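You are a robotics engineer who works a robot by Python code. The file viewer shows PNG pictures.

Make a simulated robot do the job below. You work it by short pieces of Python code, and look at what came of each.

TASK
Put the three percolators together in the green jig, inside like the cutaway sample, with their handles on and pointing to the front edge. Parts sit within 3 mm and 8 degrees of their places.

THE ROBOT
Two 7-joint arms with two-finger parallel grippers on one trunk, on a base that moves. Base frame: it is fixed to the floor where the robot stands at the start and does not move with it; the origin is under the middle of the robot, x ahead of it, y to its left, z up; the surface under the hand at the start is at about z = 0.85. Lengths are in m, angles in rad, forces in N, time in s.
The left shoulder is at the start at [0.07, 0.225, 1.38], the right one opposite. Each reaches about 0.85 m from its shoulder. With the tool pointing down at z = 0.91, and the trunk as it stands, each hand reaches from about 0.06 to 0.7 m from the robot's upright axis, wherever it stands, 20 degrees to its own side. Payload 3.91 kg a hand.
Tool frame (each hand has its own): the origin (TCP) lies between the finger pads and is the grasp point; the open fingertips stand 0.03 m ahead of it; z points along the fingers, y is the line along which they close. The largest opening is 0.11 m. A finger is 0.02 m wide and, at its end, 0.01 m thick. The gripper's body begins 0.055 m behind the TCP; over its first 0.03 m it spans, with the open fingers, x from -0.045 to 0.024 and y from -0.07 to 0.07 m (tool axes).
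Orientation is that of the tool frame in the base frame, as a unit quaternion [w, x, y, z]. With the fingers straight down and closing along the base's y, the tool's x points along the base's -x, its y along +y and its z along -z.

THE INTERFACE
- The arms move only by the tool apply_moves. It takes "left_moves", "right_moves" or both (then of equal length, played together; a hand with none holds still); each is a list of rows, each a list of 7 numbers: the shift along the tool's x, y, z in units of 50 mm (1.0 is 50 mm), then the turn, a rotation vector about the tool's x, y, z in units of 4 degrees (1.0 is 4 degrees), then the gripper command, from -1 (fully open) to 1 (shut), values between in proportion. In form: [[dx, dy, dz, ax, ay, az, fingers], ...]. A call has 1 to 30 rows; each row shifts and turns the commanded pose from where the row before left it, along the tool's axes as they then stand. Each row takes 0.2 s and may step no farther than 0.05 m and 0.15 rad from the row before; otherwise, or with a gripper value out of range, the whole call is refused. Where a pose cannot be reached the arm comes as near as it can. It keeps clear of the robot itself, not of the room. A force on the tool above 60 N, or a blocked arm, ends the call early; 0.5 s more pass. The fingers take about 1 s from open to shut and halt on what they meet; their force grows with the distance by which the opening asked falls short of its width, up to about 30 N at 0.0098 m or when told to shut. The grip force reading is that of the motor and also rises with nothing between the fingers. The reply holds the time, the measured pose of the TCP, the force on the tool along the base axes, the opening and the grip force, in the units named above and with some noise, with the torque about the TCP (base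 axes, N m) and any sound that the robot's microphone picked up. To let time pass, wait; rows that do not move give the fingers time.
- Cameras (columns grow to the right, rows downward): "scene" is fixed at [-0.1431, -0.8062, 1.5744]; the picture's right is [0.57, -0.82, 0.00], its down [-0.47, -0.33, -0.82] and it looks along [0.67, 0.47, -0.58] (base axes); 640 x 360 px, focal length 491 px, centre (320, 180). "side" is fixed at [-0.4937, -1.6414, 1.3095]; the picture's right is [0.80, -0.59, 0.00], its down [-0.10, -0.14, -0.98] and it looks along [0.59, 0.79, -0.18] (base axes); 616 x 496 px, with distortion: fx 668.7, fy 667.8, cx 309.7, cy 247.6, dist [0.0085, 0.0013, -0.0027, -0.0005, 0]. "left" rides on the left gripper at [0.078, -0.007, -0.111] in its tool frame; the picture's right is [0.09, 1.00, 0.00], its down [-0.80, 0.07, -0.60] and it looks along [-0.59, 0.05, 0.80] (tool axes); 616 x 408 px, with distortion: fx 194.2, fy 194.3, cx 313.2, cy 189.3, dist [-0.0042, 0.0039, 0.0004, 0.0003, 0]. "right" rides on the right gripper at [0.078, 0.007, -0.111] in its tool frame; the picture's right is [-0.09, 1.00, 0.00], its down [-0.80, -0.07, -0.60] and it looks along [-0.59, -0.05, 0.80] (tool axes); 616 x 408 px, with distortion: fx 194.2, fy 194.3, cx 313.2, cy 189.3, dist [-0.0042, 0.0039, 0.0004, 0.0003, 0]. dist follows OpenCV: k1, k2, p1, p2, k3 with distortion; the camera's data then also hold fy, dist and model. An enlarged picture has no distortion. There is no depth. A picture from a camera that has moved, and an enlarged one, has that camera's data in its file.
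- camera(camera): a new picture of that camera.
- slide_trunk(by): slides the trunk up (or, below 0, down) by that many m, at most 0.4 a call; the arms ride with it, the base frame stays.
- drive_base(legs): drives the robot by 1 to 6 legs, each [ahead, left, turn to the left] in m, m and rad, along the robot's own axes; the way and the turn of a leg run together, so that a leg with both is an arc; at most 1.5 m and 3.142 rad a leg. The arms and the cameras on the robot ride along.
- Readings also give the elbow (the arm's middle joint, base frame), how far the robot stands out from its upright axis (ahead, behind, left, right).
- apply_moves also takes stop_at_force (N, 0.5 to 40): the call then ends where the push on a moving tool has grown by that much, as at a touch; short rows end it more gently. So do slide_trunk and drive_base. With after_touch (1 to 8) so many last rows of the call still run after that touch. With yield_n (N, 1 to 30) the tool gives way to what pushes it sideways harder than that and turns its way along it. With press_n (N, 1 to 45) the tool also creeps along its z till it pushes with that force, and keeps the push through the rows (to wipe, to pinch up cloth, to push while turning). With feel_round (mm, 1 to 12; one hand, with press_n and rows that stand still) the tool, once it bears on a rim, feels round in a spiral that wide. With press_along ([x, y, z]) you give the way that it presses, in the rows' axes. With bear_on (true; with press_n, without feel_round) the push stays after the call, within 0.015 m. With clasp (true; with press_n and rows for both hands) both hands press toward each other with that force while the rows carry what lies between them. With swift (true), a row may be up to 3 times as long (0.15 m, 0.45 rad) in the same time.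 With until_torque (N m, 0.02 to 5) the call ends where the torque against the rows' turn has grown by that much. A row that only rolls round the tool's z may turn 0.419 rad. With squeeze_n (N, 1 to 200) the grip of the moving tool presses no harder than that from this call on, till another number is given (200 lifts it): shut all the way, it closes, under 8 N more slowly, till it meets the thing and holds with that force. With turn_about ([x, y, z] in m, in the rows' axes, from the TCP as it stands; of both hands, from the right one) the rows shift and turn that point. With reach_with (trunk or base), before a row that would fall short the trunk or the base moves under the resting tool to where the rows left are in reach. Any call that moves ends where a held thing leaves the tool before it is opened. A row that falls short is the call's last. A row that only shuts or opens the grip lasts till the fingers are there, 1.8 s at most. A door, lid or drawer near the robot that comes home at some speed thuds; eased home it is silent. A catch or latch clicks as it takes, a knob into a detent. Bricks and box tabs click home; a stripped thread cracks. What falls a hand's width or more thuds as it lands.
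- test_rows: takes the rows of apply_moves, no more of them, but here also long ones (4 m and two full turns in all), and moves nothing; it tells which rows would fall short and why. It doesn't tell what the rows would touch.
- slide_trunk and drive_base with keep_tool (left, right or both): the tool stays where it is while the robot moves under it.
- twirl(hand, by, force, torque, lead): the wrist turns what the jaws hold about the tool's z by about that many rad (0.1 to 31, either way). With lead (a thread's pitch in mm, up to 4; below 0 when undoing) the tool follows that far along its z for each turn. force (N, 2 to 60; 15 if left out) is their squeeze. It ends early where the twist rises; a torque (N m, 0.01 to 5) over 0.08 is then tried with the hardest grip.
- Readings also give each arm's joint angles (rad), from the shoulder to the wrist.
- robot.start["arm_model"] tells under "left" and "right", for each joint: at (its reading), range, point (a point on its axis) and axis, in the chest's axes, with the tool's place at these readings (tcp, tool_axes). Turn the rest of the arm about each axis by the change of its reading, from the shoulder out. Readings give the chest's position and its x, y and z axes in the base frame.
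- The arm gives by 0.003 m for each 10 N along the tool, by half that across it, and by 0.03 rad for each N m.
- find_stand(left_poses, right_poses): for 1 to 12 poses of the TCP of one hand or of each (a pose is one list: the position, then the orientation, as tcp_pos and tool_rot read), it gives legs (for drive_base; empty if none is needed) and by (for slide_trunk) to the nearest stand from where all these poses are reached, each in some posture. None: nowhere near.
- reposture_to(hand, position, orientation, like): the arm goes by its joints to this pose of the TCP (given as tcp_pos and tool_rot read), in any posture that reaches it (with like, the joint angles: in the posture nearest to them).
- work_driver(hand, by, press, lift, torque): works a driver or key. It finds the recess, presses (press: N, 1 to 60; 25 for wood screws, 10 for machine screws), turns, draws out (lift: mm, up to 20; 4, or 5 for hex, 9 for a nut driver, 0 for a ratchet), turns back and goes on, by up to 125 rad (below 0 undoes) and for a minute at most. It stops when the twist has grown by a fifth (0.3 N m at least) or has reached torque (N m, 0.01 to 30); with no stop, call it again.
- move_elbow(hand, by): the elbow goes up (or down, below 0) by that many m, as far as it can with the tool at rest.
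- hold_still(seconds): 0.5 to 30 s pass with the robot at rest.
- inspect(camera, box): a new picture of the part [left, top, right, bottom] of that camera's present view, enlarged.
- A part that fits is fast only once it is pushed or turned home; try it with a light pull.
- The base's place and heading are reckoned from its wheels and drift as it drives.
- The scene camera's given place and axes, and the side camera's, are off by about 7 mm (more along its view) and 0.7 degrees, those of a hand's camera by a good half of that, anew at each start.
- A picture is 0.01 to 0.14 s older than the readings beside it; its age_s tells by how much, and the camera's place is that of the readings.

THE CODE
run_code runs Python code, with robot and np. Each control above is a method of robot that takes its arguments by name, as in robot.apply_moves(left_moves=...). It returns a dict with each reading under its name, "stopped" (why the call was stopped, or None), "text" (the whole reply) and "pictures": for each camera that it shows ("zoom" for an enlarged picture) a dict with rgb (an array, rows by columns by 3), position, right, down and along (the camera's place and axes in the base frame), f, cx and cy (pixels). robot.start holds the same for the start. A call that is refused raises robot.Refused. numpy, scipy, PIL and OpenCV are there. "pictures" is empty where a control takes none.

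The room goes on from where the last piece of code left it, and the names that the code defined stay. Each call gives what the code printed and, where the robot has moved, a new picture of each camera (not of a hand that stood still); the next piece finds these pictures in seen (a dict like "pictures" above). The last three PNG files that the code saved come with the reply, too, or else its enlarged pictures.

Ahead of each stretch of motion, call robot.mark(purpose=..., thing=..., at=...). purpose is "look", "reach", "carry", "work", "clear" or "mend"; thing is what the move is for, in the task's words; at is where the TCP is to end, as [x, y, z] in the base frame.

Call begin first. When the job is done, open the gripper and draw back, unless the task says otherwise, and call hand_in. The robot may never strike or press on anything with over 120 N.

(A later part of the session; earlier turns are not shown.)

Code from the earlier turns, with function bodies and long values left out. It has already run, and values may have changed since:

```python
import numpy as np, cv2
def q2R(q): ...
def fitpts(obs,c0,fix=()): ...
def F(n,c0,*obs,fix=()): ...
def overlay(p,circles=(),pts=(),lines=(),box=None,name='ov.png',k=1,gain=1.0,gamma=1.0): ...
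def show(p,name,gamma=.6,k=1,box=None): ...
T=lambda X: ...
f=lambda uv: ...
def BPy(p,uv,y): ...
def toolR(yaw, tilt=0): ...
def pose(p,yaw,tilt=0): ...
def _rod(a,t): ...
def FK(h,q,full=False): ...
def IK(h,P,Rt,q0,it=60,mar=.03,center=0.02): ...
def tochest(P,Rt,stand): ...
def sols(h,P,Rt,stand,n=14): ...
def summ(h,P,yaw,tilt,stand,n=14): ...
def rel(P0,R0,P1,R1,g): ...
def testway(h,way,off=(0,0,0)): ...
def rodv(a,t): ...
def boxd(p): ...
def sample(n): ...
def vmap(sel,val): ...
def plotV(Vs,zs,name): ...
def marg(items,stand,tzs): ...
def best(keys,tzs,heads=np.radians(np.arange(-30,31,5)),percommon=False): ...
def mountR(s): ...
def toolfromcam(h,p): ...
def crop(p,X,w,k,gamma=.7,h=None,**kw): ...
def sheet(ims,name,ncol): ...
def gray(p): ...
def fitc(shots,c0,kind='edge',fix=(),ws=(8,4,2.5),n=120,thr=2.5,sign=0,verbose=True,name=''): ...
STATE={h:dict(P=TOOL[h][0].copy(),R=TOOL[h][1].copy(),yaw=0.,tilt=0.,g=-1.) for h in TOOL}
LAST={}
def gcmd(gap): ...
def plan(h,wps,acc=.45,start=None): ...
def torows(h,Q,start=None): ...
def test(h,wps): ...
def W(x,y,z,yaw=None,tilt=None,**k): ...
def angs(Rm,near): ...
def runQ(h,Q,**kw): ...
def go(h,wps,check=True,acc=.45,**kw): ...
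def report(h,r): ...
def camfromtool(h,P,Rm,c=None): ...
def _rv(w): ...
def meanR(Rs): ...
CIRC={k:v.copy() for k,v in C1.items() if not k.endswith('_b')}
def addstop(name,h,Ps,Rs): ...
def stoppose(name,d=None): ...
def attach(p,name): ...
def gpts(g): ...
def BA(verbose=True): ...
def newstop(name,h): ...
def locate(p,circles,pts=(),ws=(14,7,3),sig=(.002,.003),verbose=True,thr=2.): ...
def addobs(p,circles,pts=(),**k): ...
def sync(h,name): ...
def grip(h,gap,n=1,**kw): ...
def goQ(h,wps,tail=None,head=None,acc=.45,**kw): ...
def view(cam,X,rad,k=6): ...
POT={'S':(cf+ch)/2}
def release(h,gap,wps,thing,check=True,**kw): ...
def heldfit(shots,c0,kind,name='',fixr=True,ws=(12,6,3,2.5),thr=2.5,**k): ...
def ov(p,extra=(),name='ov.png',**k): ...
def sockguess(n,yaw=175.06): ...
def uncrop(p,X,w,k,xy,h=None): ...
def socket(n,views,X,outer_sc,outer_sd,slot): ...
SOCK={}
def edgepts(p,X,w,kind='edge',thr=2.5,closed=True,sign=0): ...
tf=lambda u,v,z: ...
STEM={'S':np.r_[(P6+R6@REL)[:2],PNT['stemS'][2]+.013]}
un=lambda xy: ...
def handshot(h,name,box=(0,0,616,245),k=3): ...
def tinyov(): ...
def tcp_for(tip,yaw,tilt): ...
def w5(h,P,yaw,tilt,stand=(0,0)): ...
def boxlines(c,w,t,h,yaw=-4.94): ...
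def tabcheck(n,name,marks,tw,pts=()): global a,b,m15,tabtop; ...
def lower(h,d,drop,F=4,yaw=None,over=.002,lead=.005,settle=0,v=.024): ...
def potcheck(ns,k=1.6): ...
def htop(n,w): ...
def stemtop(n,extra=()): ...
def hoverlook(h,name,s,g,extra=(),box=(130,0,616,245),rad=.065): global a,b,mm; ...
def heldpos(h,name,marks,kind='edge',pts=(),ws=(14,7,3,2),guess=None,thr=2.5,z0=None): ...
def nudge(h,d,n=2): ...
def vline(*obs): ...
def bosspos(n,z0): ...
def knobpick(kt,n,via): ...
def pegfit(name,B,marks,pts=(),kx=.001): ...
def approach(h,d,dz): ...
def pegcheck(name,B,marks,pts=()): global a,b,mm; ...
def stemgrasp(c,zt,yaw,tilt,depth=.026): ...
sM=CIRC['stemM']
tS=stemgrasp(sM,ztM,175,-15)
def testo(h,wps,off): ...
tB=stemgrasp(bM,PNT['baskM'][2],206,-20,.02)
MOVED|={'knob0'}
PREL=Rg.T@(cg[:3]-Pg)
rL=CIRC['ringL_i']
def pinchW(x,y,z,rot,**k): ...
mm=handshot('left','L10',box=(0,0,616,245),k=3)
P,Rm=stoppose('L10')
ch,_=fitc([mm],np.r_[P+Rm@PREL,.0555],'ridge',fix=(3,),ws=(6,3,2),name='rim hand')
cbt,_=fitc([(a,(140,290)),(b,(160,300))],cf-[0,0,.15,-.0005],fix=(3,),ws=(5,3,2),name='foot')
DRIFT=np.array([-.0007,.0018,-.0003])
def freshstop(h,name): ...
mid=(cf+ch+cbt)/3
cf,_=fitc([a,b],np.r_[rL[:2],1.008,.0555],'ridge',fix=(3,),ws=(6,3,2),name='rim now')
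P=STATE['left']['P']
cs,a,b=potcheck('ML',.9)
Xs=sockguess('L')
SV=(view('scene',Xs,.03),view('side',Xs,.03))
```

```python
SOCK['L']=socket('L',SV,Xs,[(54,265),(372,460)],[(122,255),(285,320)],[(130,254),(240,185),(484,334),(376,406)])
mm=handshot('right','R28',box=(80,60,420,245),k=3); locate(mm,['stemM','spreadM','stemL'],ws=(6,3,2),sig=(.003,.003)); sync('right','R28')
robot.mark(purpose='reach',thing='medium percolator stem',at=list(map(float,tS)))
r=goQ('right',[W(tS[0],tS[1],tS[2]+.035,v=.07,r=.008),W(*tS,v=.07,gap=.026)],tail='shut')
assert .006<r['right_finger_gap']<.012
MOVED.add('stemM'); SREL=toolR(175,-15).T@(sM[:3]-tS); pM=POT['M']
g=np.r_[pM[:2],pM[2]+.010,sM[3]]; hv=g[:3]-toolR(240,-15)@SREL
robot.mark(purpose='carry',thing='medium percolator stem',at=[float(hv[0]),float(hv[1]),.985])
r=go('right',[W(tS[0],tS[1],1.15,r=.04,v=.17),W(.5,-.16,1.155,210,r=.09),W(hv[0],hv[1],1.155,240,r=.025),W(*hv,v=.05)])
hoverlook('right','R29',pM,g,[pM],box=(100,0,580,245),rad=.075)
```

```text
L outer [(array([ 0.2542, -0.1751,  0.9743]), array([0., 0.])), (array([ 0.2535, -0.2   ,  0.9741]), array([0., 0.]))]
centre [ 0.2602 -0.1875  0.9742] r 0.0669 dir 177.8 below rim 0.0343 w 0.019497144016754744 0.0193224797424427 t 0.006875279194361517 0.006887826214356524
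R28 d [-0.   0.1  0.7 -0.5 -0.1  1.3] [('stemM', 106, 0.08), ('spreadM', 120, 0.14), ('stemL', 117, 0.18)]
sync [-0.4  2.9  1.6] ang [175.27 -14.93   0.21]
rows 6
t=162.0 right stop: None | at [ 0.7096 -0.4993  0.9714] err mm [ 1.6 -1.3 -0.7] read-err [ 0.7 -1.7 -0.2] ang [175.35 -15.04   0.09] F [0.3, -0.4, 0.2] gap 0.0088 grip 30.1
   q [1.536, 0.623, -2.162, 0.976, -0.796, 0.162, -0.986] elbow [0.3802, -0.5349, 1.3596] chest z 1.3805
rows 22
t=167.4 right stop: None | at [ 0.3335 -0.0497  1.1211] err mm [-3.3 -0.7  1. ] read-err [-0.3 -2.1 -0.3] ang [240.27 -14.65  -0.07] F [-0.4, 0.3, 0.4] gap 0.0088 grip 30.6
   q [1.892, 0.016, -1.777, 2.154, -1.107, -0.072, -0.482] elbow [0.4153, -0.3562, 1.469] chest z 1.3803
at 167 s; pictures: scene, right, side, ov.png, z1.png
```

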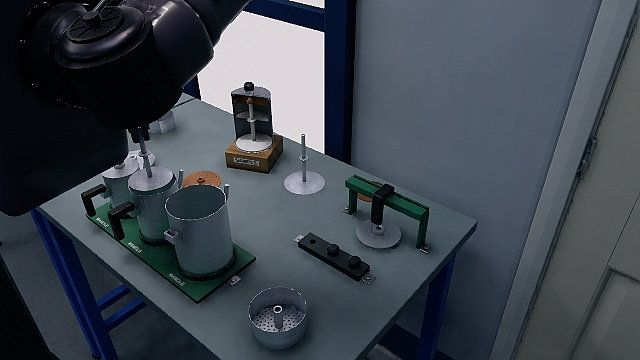

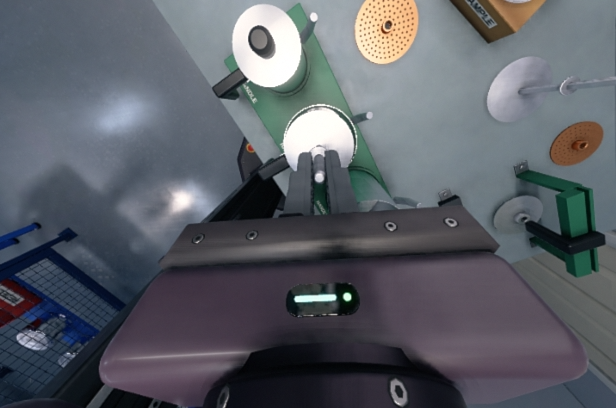

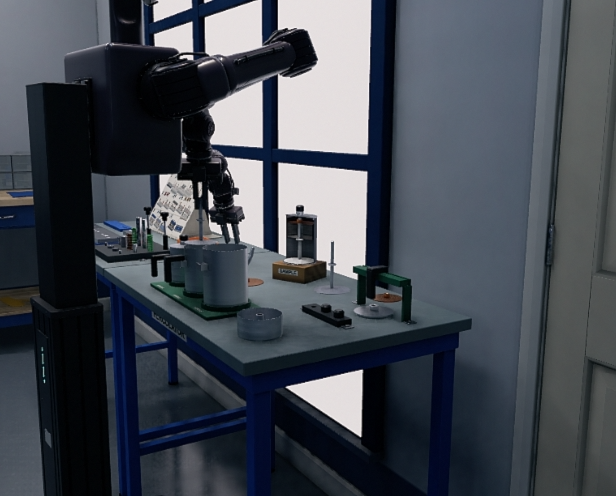

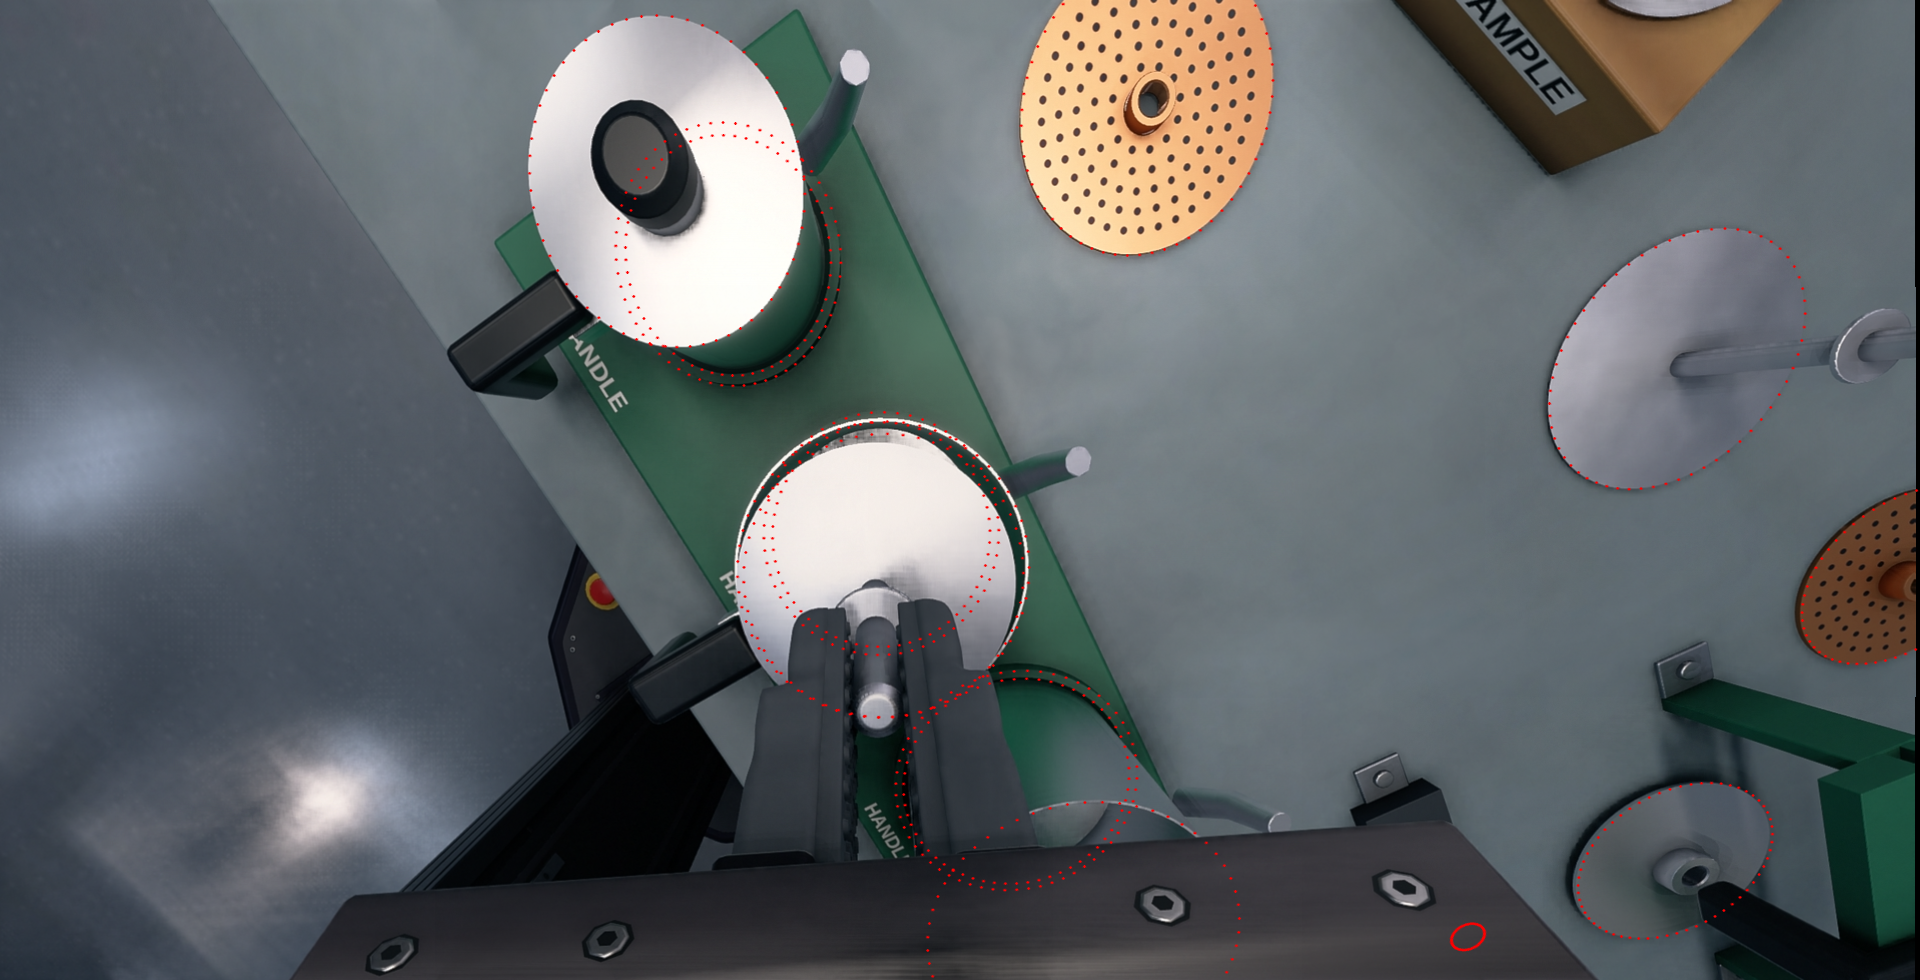

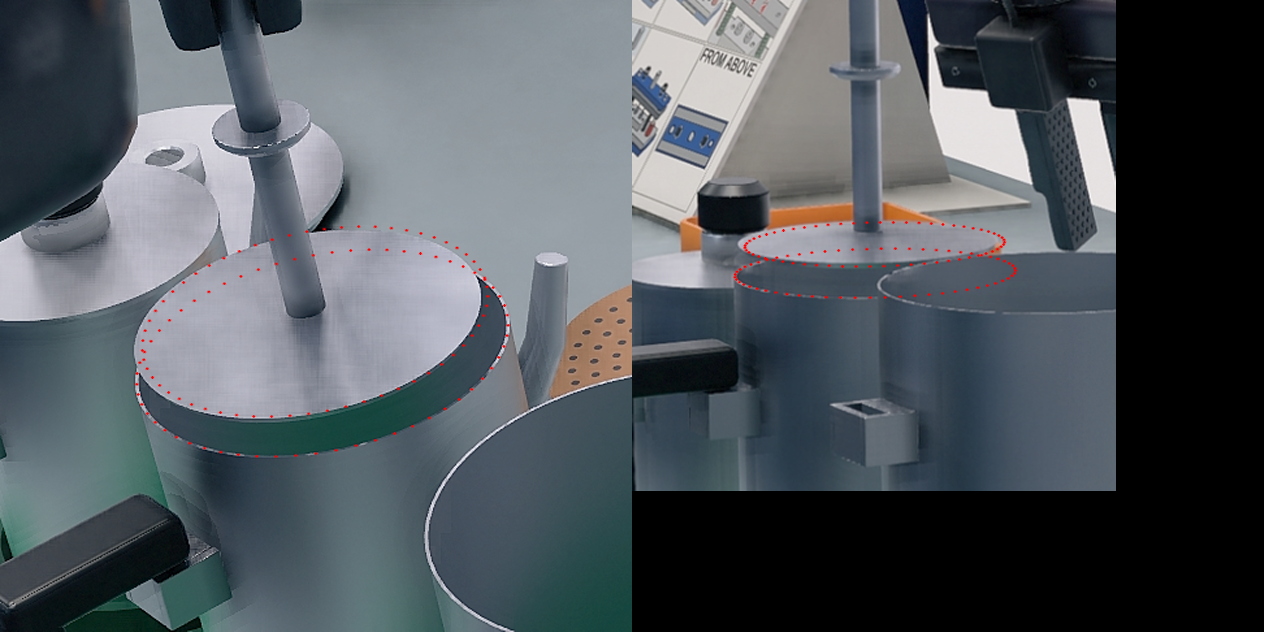

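```python
import inspect as _i
c_,ch,cf=heldpos('right','R29',['lidS_j','spreadL','stemL',('potM_j',(-20,150))],guess=SREL,ws=(10,5,3,2))
print(c_,ch,cf,POT['M'])
print('d mm',(np.array(POT['M'][:2])-c_[:2])*1e3,(np.array(POT['M'][:2])-ch[:2])*1e3,(np.array(POT['M'][:2])-cf[:2])*1e3)
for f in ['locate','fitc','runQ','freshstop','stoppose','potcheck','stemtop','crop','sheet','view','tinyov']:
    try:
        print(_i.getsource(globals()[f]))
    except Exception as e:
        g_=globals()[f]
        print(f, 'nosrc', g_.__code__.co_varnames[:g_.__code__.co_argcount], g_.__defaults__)
```

```text
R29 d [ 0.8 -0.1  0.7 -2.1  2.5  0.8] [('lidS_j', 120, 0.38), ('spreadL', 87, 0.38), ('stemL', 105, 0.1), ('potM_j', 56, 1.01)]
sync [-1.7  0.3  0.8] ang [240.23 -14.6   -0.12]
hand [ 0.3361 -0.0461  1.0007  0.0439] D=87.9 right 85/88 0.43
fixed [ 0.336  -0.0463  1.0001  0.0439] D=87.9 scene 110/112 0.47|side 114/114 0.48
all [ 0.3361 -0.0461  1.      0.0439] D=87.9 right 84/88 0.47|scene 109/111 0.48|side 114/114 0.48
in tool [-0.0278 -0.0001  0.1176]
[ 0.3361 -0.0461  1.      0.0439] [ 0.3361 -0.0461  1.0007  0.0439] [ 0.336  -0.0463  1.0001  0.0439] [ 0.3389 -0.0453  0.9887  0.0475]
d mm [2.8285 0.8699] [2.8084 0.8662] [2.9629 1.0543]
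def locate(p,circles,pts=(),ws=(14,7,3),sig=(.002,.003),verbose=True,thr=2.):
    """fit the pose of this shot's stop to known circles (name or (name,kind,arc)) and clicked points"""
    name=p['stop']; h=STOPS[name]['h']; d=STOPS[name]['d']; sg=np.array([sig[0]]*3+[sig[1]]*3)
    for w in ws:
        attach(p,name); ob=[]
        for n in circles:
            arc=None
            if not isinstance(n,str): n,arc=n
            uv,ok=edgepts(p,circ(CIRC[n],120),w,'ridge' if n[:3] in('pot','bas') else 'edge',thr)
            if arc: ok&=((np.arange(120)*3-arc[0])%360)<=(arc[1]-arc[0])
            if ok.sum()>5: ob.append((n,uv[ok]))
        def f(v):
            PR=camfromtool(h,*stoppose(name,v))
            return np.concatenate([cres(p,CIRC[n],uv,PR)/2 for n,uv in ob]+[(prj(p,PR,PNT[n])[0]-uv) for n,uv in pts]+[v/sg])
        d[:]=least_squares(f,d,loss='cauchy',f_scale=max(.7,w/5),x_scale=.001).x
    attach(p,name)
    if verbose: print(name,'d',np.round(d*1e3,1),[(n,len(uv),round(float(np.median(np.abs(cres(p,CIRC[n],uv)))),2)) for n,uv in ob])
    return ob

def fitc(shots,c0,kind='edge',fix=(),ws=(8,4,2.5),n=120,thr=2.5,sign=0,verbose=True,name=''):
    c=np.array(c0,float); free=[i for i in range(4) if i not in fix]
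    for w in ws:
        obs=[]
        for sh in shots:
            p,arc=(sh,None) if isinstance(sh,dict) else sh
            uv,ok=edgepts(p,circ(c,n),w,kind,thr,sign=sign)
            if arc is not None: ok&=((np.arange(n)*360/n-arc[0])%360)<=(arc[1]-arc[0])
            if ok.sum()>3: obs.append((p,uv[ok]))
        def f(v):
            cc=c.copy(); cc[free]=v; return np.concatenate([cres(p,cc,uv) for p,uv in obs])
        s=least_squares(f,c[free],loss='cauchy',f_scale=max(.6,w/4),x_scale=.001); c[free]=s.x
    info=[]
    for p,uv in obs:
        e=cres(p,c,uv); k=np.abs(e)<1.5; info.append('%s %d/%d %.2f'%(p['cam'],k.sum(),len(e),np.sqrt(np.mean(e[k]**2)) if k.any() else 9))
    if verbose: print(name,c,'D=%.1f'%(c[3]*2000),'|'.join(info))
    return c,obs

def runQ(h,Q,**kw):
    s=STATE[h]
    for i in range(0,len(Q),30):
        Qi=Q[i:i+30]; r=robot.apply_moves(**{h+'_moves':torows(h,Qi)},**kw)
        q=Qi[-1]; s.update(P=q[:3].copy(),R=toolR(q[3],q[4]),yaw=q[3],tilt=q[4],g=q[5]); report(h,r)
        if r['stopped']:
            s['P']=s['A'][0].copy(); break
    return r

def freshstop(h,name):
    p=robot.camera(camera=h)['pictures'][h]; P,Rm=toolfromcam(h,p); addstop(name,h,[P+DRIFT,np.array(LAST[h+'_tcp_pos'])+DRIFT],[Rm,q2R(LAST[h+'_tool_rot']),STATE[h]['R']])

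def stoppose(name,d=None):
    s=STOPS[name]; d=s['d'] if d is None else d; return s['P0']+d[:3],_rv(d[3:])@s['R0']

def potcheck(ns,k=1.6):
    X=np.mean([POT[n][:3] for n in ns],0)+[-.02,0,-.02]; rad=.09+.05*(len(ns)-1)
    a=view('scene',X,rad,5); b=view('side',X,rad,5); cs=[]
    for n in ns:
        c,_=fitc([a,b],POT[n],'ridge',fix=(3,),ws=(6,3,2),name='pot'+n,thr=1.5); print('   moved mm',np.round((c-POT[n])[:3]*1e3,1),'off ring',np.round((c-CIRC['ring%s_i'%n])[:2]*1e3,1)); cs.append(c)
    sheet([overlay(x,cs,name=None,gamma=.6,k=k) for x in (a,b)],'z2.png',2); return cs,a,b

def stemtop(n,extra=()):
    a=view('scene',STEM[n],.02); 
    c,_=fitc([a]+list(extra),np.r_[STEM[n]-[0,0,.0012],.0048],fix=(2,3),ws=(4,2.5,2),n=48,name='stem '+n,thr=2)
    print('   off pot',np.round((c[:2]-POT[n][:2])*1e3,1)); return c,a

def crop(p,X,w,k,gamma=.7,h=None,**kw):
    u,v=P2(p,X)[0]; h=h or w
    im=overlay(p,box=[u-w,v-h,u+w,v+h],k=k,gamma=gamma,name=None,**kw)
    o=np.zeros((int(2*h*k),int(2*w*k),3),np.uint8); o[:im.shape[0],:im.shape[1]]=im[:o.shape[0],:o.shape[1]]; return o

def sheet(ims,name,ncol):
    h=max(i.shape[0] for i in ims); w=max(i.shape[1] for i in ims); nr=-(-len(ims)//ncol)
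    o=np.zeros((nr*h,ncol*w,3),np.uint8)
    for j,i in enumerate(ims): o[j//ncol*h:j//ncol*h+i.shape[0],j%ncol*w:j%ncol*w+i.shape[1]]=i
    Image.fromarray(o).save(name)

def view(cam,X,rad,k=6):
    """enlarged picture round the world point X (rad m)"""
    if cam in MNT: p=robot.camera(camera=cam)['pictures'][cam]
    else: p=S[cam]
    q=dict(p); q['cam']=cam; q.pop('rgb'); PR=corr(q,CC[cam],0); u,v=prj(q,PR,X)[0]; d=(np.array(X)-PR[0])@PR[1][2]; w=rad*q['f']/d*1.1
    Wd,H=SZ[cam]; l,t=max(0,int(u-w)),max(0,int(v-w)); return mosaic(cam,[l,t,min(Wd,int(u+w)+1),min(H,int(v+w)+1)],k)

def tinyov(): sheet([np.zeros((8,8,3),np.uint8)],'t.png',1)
at 167 s; pictures: z1.png
```

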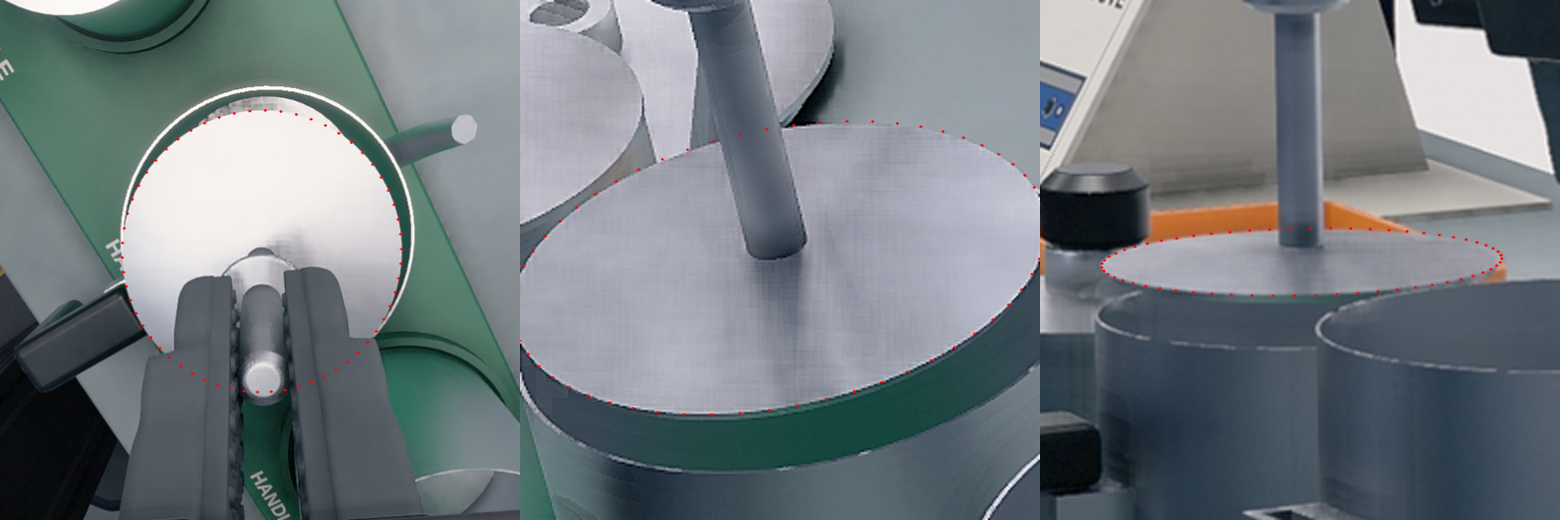

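```python
d=np.array(POT['M'][:2])-c_[:2]
P0=STATE['right']['P'].copy(); zfin=P0[2]-(c_[2]-.8637)
robot.mark(purpose='carry',thing='medium stem',at=[float(P0[0]+d[0]),float(P0[1]+d[1]),float(zfin)])
r=lower('right',d,.018,F=3,over=0,lead=.005)
if not r['stopped']:
    P=STATE['right']['P']
    r=goQ('right',[W(P[0],P[1],zfin+.008,v=.1)])
    mm=handshot('right','R30',box=(130,0,616,245),k=4)
    locate(mm,['lidS_j','spreadL',('potM_j',(-60,150))],ws=(8,4,2.5,2),thr=1.5); sync('right','R30')
    P,Rm=stoppose('R30'); SREL=np.array([-0.0278,-0.0001,0.1176]); gg=np.r_[P+Rm@SREL,.0439]; print(gg,(gg[:2]-POT['M'][:2])*1e3, zfin)
    sheet([overlay(mm,[gg,CIRC['potM_j']],name=None,gamma=.7,k=.9)],'z1.png',1)
```

```text
shift mm [2.8 0.9 0. ] drop 18.0 rows 5
t=168.8 right stop: None | at [ 0.3377 -0.0512  1.1027] err mm [-0.2 -3.4 -0.2] read-err [-0.1 -4.4 -1.6] ang [240.3  -14.68  -0.05] F [-0.3, 0.0, -0.5] gap 0.0088 grip 30.0
   q [1.857, 0.003, -1.826, 2.135, -1.08, -0.117, -0.506] elbow [0.4179, -0.3511, 1.4578] chest z 1.3803
rows 7
t=170.6 right stop: None | at [ 0.3394 -0.0508  0.9896] err mm [ 1.6 -3.  -3. ] read-err [ 1.1 -4.  -3.1] ang [240.32 -14.79  -0.03] F [-0.1, 0.4, -1.7] gap 0.0088 grip 30.1
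   q [1.641, -0.086, -2.103, 1.969, -0.885, -0.346, -0.66] elbow [0.4255, -0.3294, 1.3905] chest z 1.3812
R30 d [-0.1 -0.2  0.4  5.3  3.9 -3.2] [('lidS_j', 50, 0.48), ('spreadL', 45, 0.15), ('potM_j', 71, 0.2)]
sync [ 0.6 -1.9 -3. ] ang [240.02 -14.97  -0.39]
[ 0.3394 -0.0462  0.8688  0.0439] [ 0.4704 -0.9072] 0.9845361509805582
at 171 s; pictures: scene, right, side, z1.png
```

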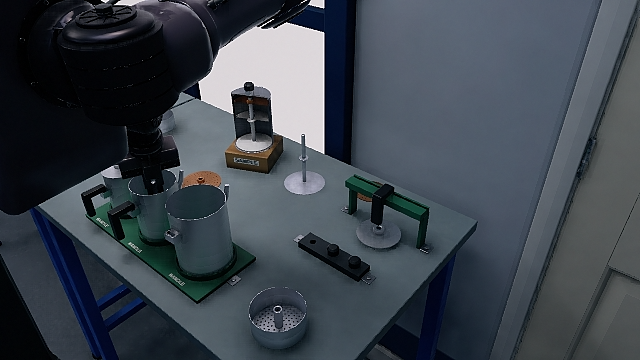

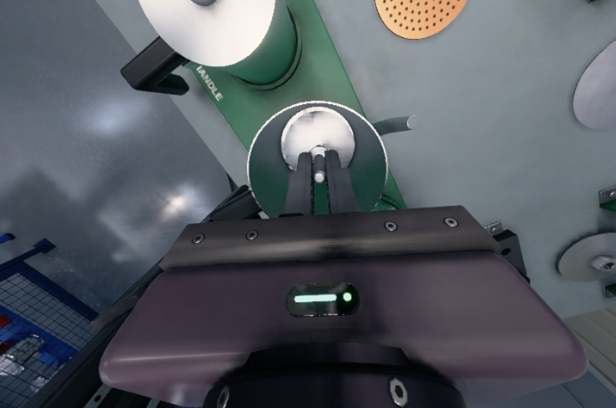

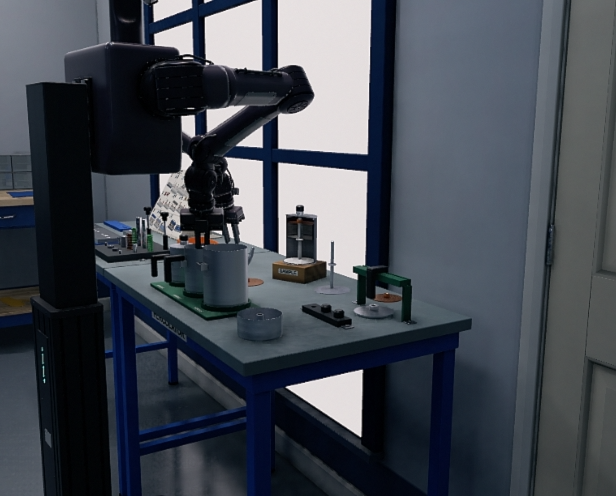

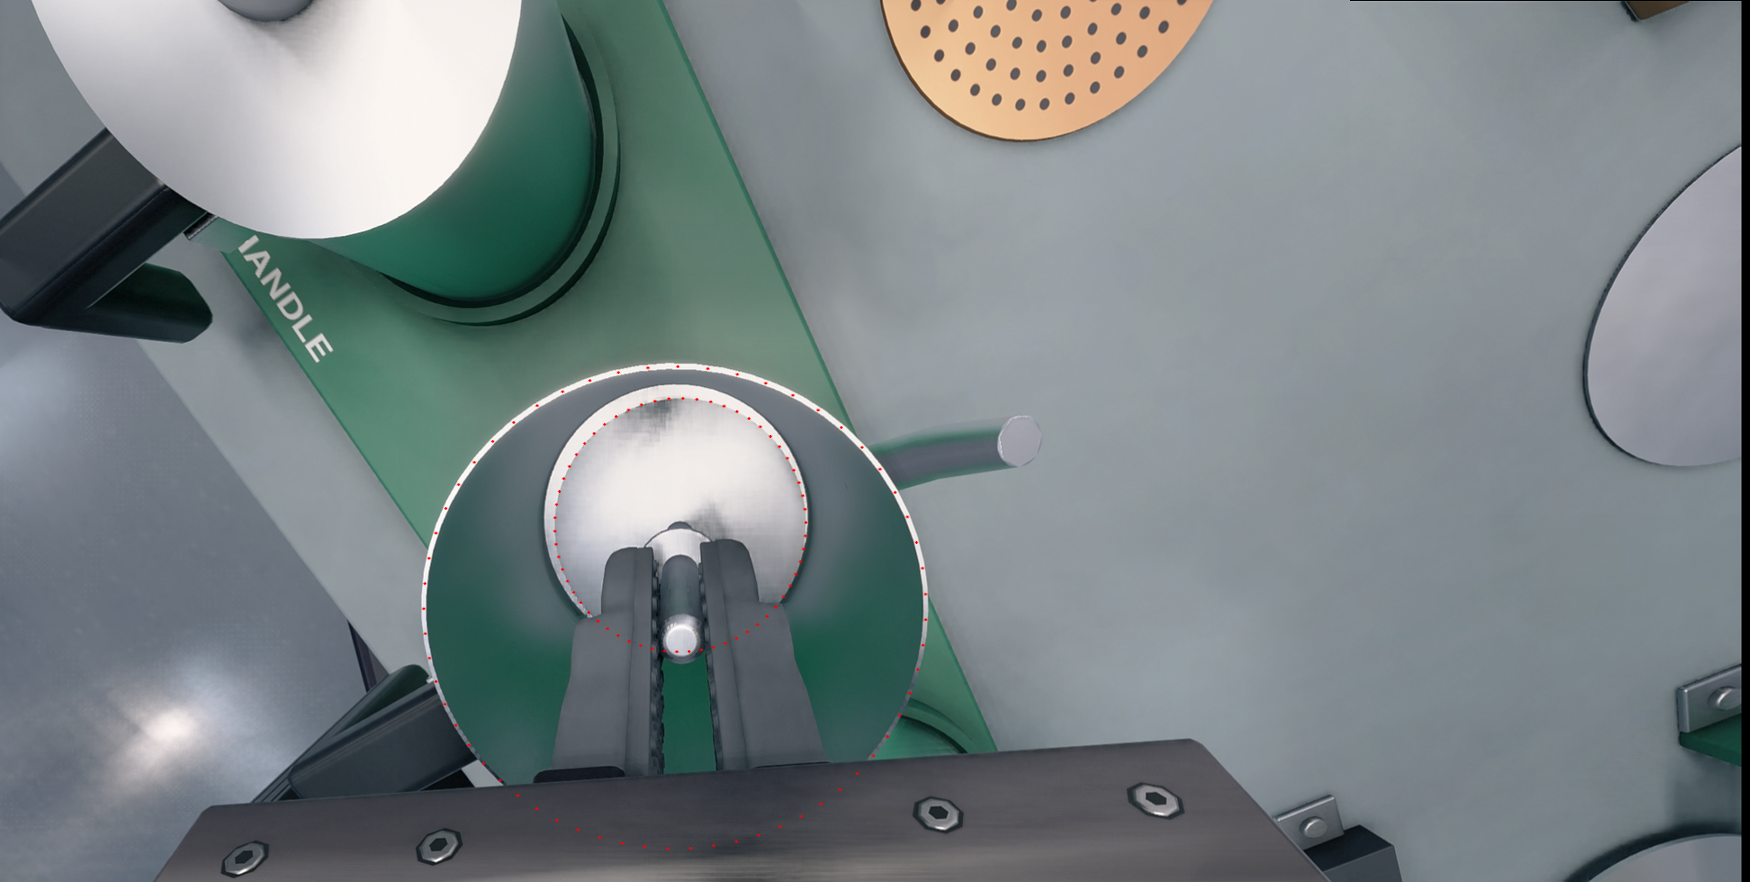

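```python
fl,_=fitc([(mm,(-50,170))],np.r_[POT['M'][:2],.8607,.0470],'edge',fix=(2,),ws=(8,4,2.5),name='floor',thr=3)
dc,_=fitc([(mm,(-50,170))],gg,'edge',fix=(2,3),ws=(3,2),name='disc',thr=.6)
print((dc[:2]-fl[:2])*1e3,(fl[:2]-POT['M'][:2])*1e3)
im=crop(mm,gg[:3],190,3,gamma=3,circles=[]); im2=crop(mm,gg[:3],190,2,gamma=3,circles=[dc,fl])
sheet([crop(mm,gg[:3],190,2,gamma=4,circles=[]),im2],'z1.png',2)
```

```text
floor [ 0.3385 -0.0446  0.8607  0.0474] D=94.9 right 73/73 0.09
disc [ 0.3394 -0.0462  0.8688  0.0439] D=87.8 right 71/73 0.29
[ 0.823  -1.6605] [-0.3978  0.6954]
at 171 s; pictures: z1.png
```

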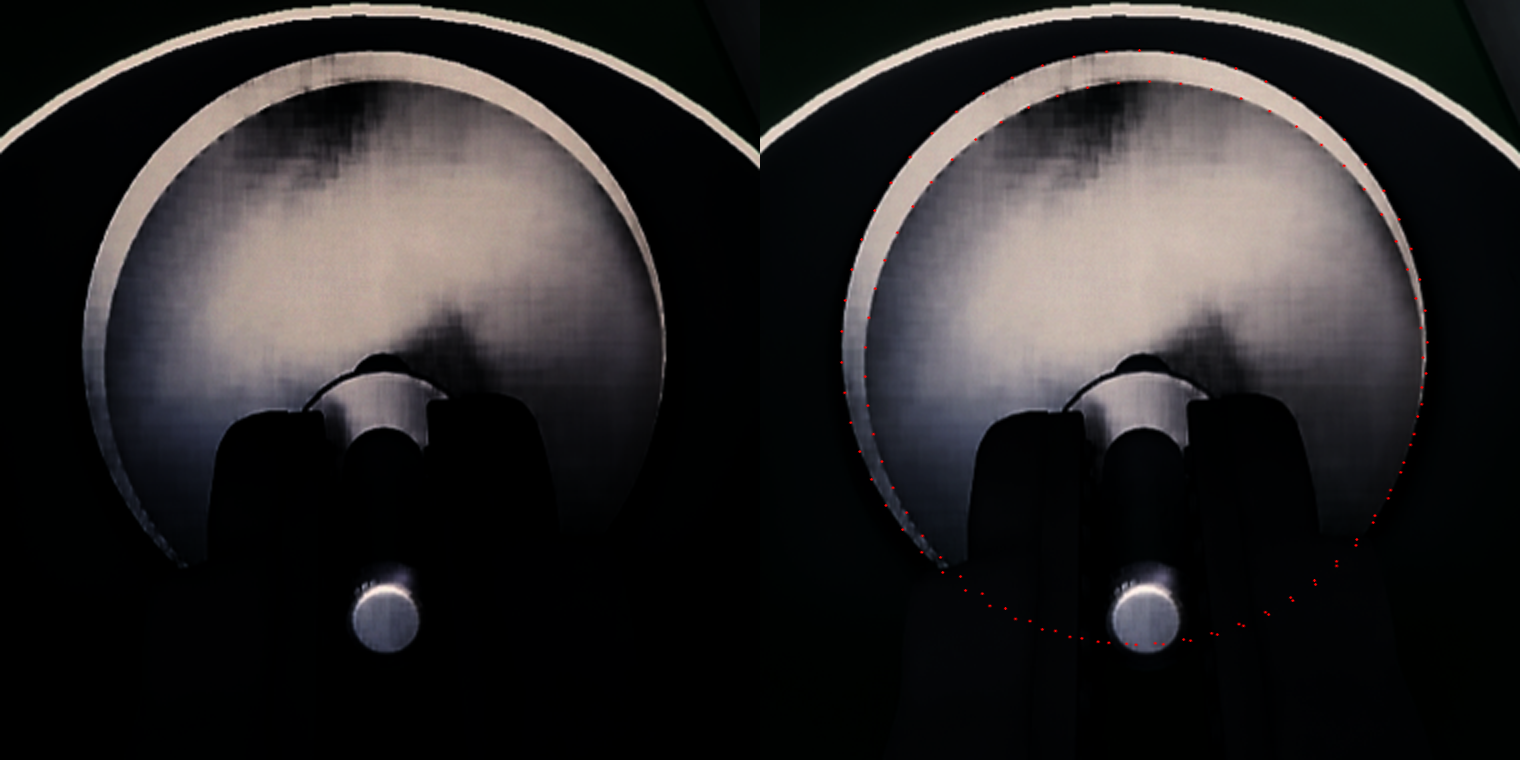

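```python
r=lower('right',np.array([-.0007,.0014]),.0051,F=2.5,lead=.003)
mm=handshot('right','R31',box=(130,0,616,245),k=4)
locate(mm,['lidS_j','spreadL',('potM_j',(-60,150))],ws=(8,4,2.5,2),thr=1.5); sync('right','R31')
P,Rm=stoppose('R31'); gg=np.r_[P+Rm@SREL,.0439]; print(gg,(gg[:2]-POT['M'][:2])*1e3)
fl,_=fitc([(mm,(-50,170))],np.r_[POT['M'][:2],.8607,.0474],'edge',fix=(2,),ws=(5,3,2.5),name='floor',thr=3)
dc,_=fitc([(mm,(-50,170))],gg,'edge',fix=(2,3),ws=(3,2),name='disc',thr=.6)
print((dc[:2]-fl[:2])*1e3,(fl[:2]-POT['M'][:2])*1e3)
sheet([crop(mm,gg[:3],190,2,gamma=3,circles=[]),crop(mm,gg[:3],190,2,gamma=1,circles=[dc,fl])],'z1.png',2)
```

```text
shift mm [-0.7  1.4  0. ] drop 5.1 rows 2
t=171.7 right stop: stopped in row 2 (right hand): the force on the tool changed by as much as was asked; the commanded pose now lies on the row's line, as far along as the tool got | at [ 0.3368 -0.0494  0.985 ] err mm [-0.9 -1.1  2.5] read-err [-0.5 -1.3  0.9] ang [240.35 -14.64  -0.02] F [-0.9, -0.6, -0.4] gap 0.0088 grip 30.2
   q [1.627, -0.098, -2.108, 1.955, -0.883, -0.351, -0.66] elbow [0.4254, -0.326, 1.3888] chest z 1.3812
    ["stopped in row 2 (right hand): the force on the tool changed by as much as was asked; the commanded pose now lies on the row's line, as far along as the tool got"]
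R31 d [ 0.3  0.4  0.9  4.8  4.6 -4.5] [('lidS_j', 47, 0.42), ('spreadL', 45, 0.16), ('potM_j', 71, 0.18)]
sync [-0.2  2.1 -0.2] ang [239.95 -14.88  -0.41]
[ 0.3375 -0.0439  0.864   0.0439] [-1.4673  1.3403]
floor [ 0.3385 -0.0445  0.8607  0.0474] D=94.8 right 73/73 0.11
disc [ 0.3374 -0.044   0.864   0.0439] D=87.8 right 73/73 0.15
[-1.0691  0.5076] [-0.4249  0.7573]
at 172 s; pictures: scene, right, side, z1.png
```

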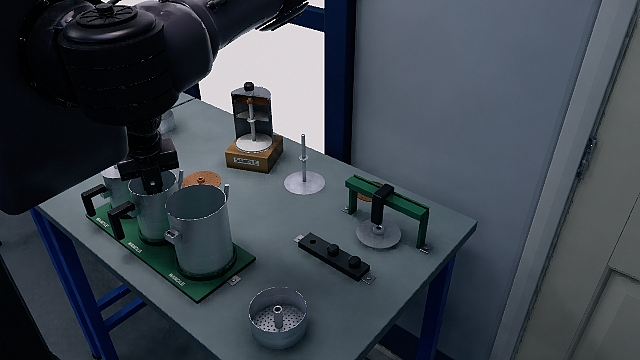

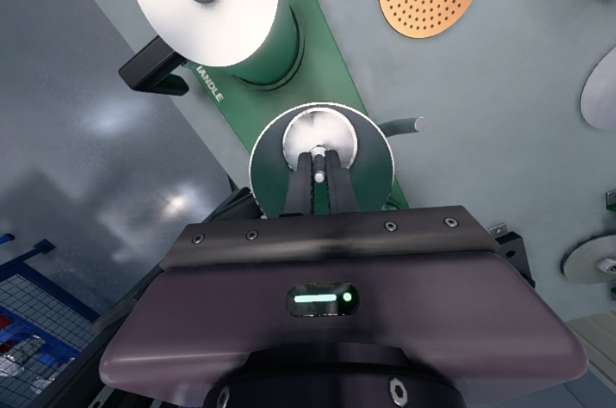

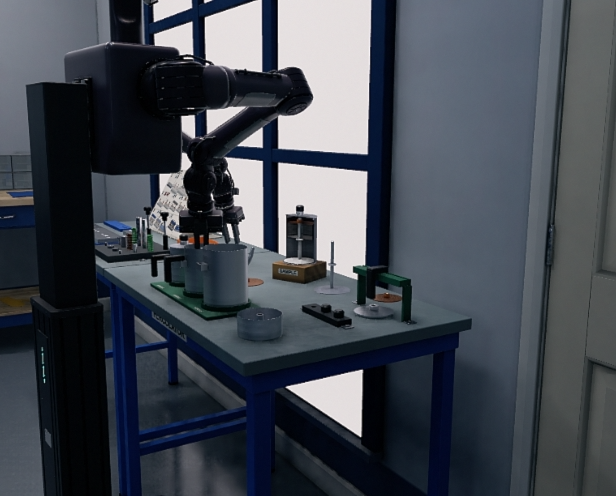

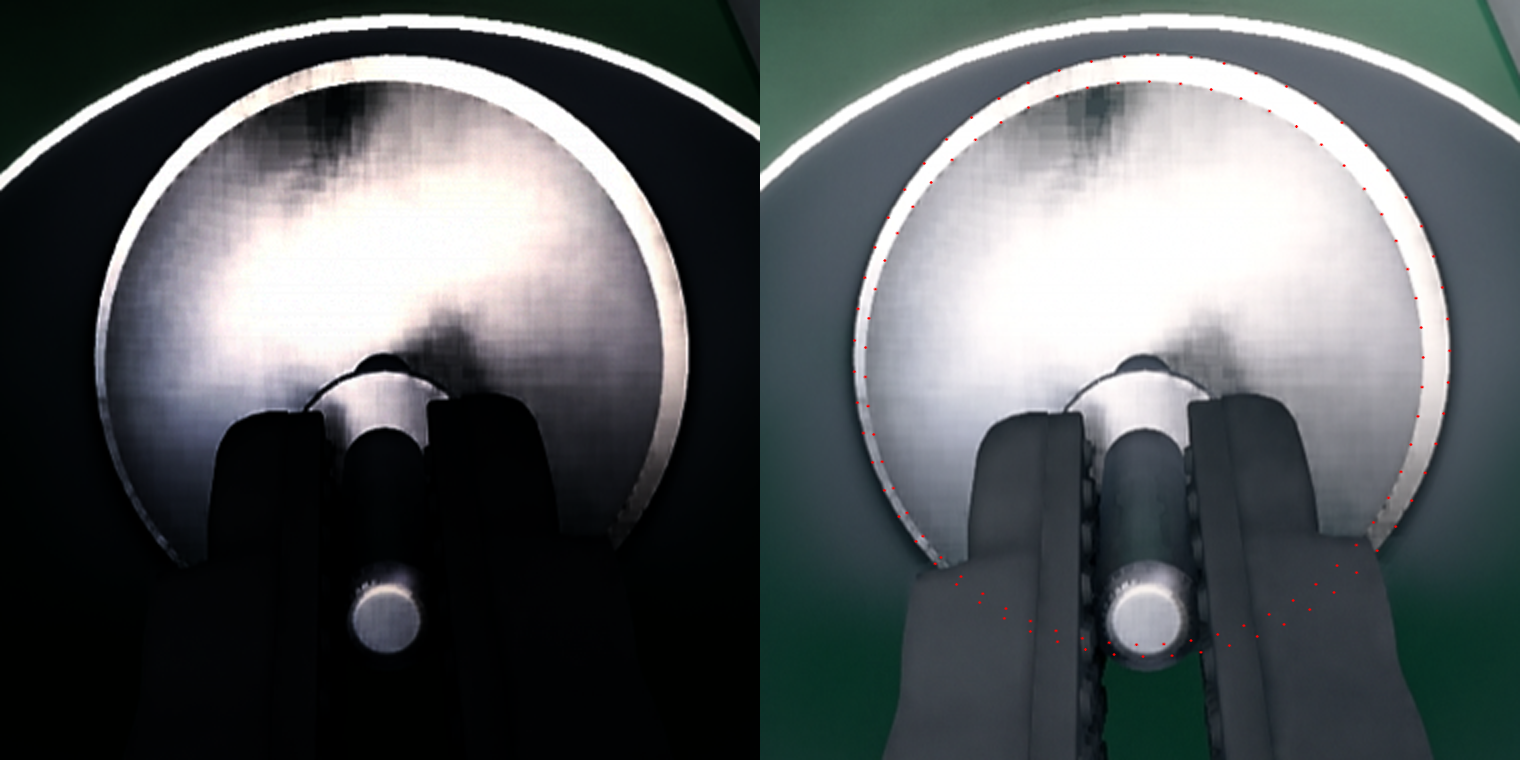

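```python
STEM['M']=np.r_[np.array(POT['M'][:2])+[-.0013,.0009],.9825]
MOVED.add('stemM')
P=STATE['right']['P'].copy()
tSL=stemgrasp(CIRC['stemL'],.989,175,-12); print(tSL)
wps=[W(P[0],P[1],1.045,r=.02,v=.15),W(.47,-.11,1.07,215,-14,r=.05),W(tSL[0],tSL[1],tSL[2]+.043,175,-12)]
r=release('right',.026,wps,'medium stem')
mm=handshot('right','R32',box=(130,0,616,245),k=4)
sheet([overlay(mm,[CIRC['stemL'],CIRC['spreadM'],CIRC['lidM']],name=None,gamma=.8,k=.9)],'z1.png',1)
```

```text
[ 0.6672 -0.1877  0.9923]
rows 13
t=175.2 right stop: None | at [ 0.6677 -0.1895  1.0381] err mm [ 0.5 -1.8  2.7] read-err [ 1.6 -1.4  2. ] ang [175.29 -11.83   0.08] F [-0.3, -1.0, -0.6] gap 0.0259 grip 0.0
   q [1.651, 0.115, -2.046, 1.122, -1.087, 0.079, -0.426] elbow [0.4275, -0.3857, 1.3977] chest z 1.3829
at 175 s; pictures: scene, right, side, z1.png
```

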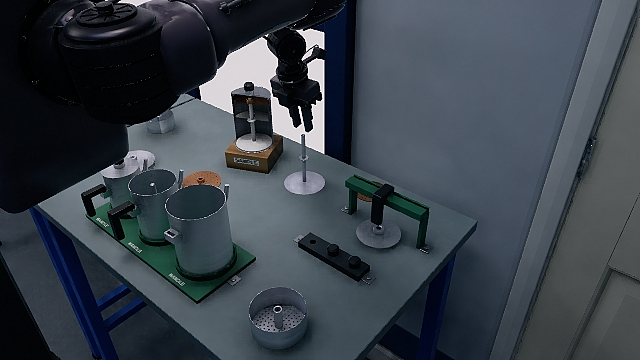

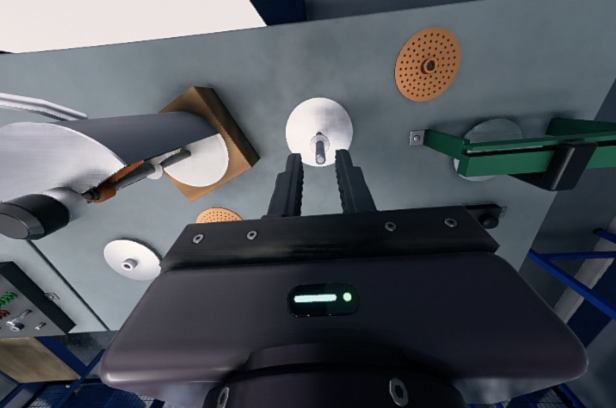

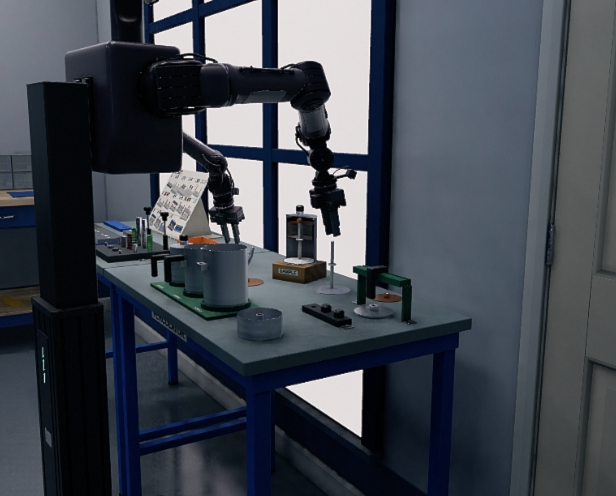

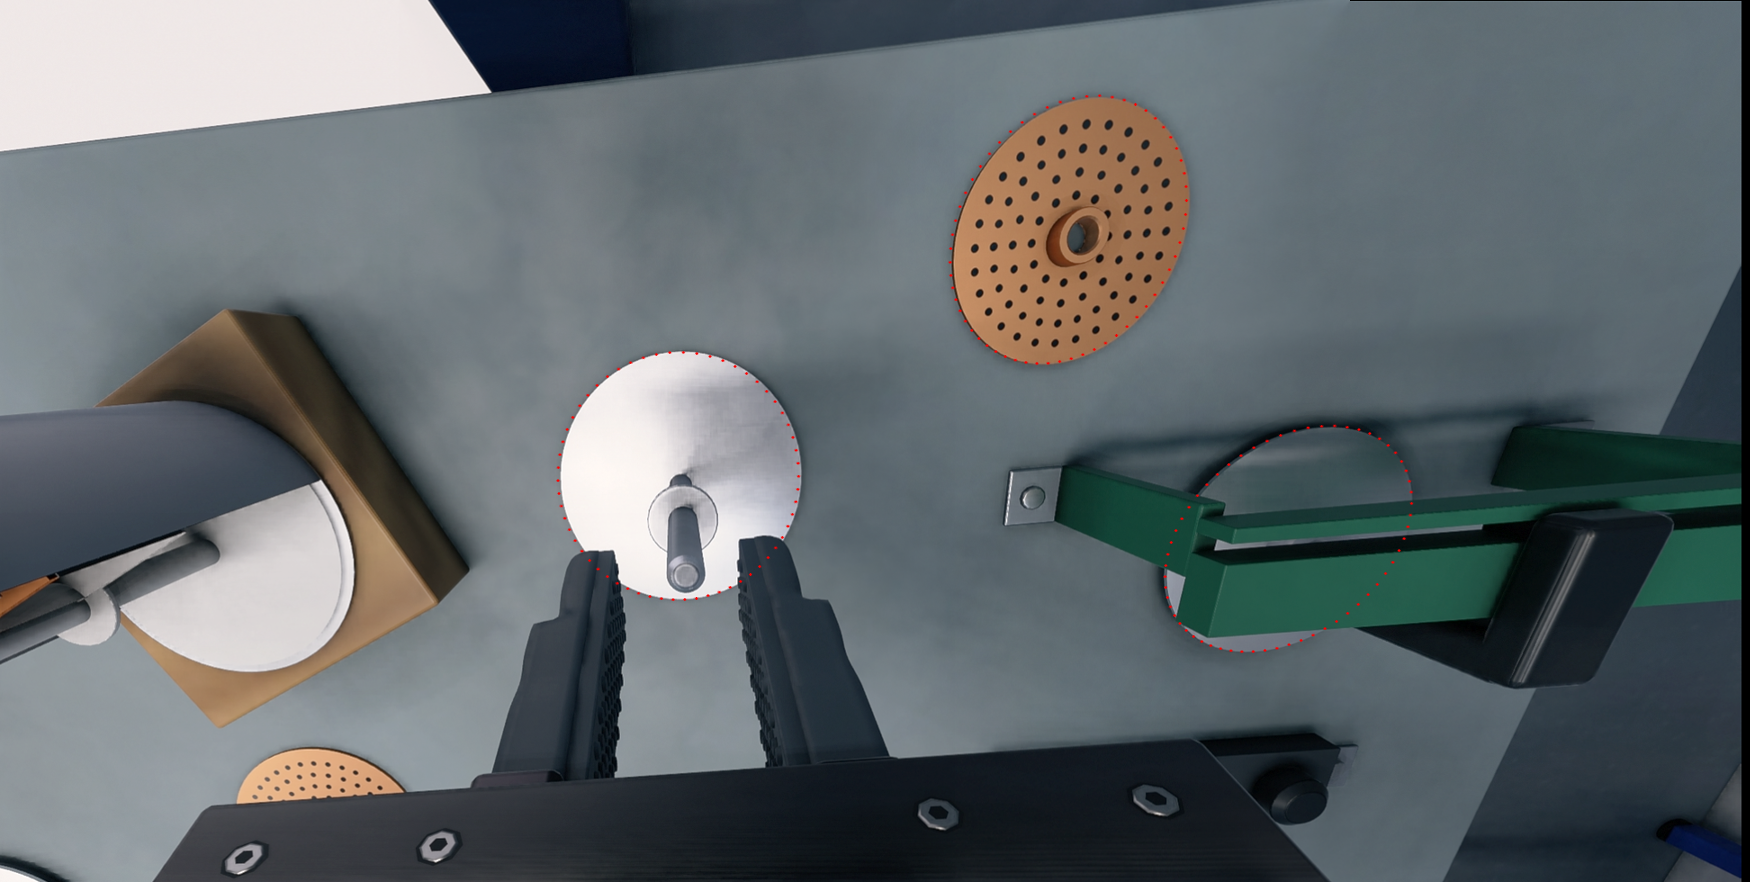

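```python
mR32=mm
locate(mm,['stemL','spreadM','lidM'],ws=(8,4,2.5,2),thr=2)
cs,a,b=potcheck('ML'); c,a2=stemtop('M')
mm=handshot('left','L11',box=(100,0,520,245),k=4)
locate(mm,['baskM'],ws=(10,5,3,2),thr=1.5); sync('left','L11')
print(CIRC['baskM'],tB,[k for k in CIRC], MOVED)
sheet([overlay(mm,[CIRC['baskM'],np.r_[CIRC['baskM'][:2],.8877,.00765]],name=None,gamma=.8,k=1)],'z1.png',1)
```

```text
R32 d [ 0.1  1.7  0.3 -2.1  0.4  2.8] [('stemL', 106, 0.19), ('spreadM', 120, 0.19), ('lidM', 80, 0.3)]
potM [ 0.3389 -0.0453  0.9887  0.0475] D=95.1 scene 120/120 0.25|side 72/78 0.43
   moved mm [ 0. -0. -0.] off ring [-0.1  0.6]
potL [ 0.327  -0.1901  1.0085  0.0555] D=111.0 scene 120/120 0.12|side 97/111 0.54
   moved mm [ 0.  0. -0.] off ring [ 0.6 -0. ]
stem M [ 0.3385 -0.0434  0.9813  0.0048] D=9.6 scene 47/47 0.49
   off pot [-0.5  1.9]
L11 d [-0.7  0.8  1.4  0.   0.   0. ] [('baskM', 94, 0.07)]
sync [-1.   0.3  1.6] ang [206.08 -19.84  -0.02]
[0.6601 0.3464 0.89   0.0424] [0.6541 0.3435 0.896 ] ['potM', 'potS', 'potL', 'baskL', 'baskS', 'baskM', 'stemS', 'stemL', 'stemM', 'spreadL', 'spreadS', 'spreadM', 'lidL', 'lidS', 'lidM', 'ringL_o', 'ringM_o', 'ringS_o', 'ringS_i', 'ringM_i', 'ringL_i', 'potS_h', 'potM_h', 'potS_j', 'knob0', 'knob1', 'knob2', 'potM_j', 'lidS_j', 'potL_j'] {'potL', 'knob0', 'potM_h', 'baskS', 'potS', 'spreadS', 'stemM', 'lidS', 'potS_j', 'potS_h', 'potM', 'stemS'}
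at 175 s; pictures: z1.png
```

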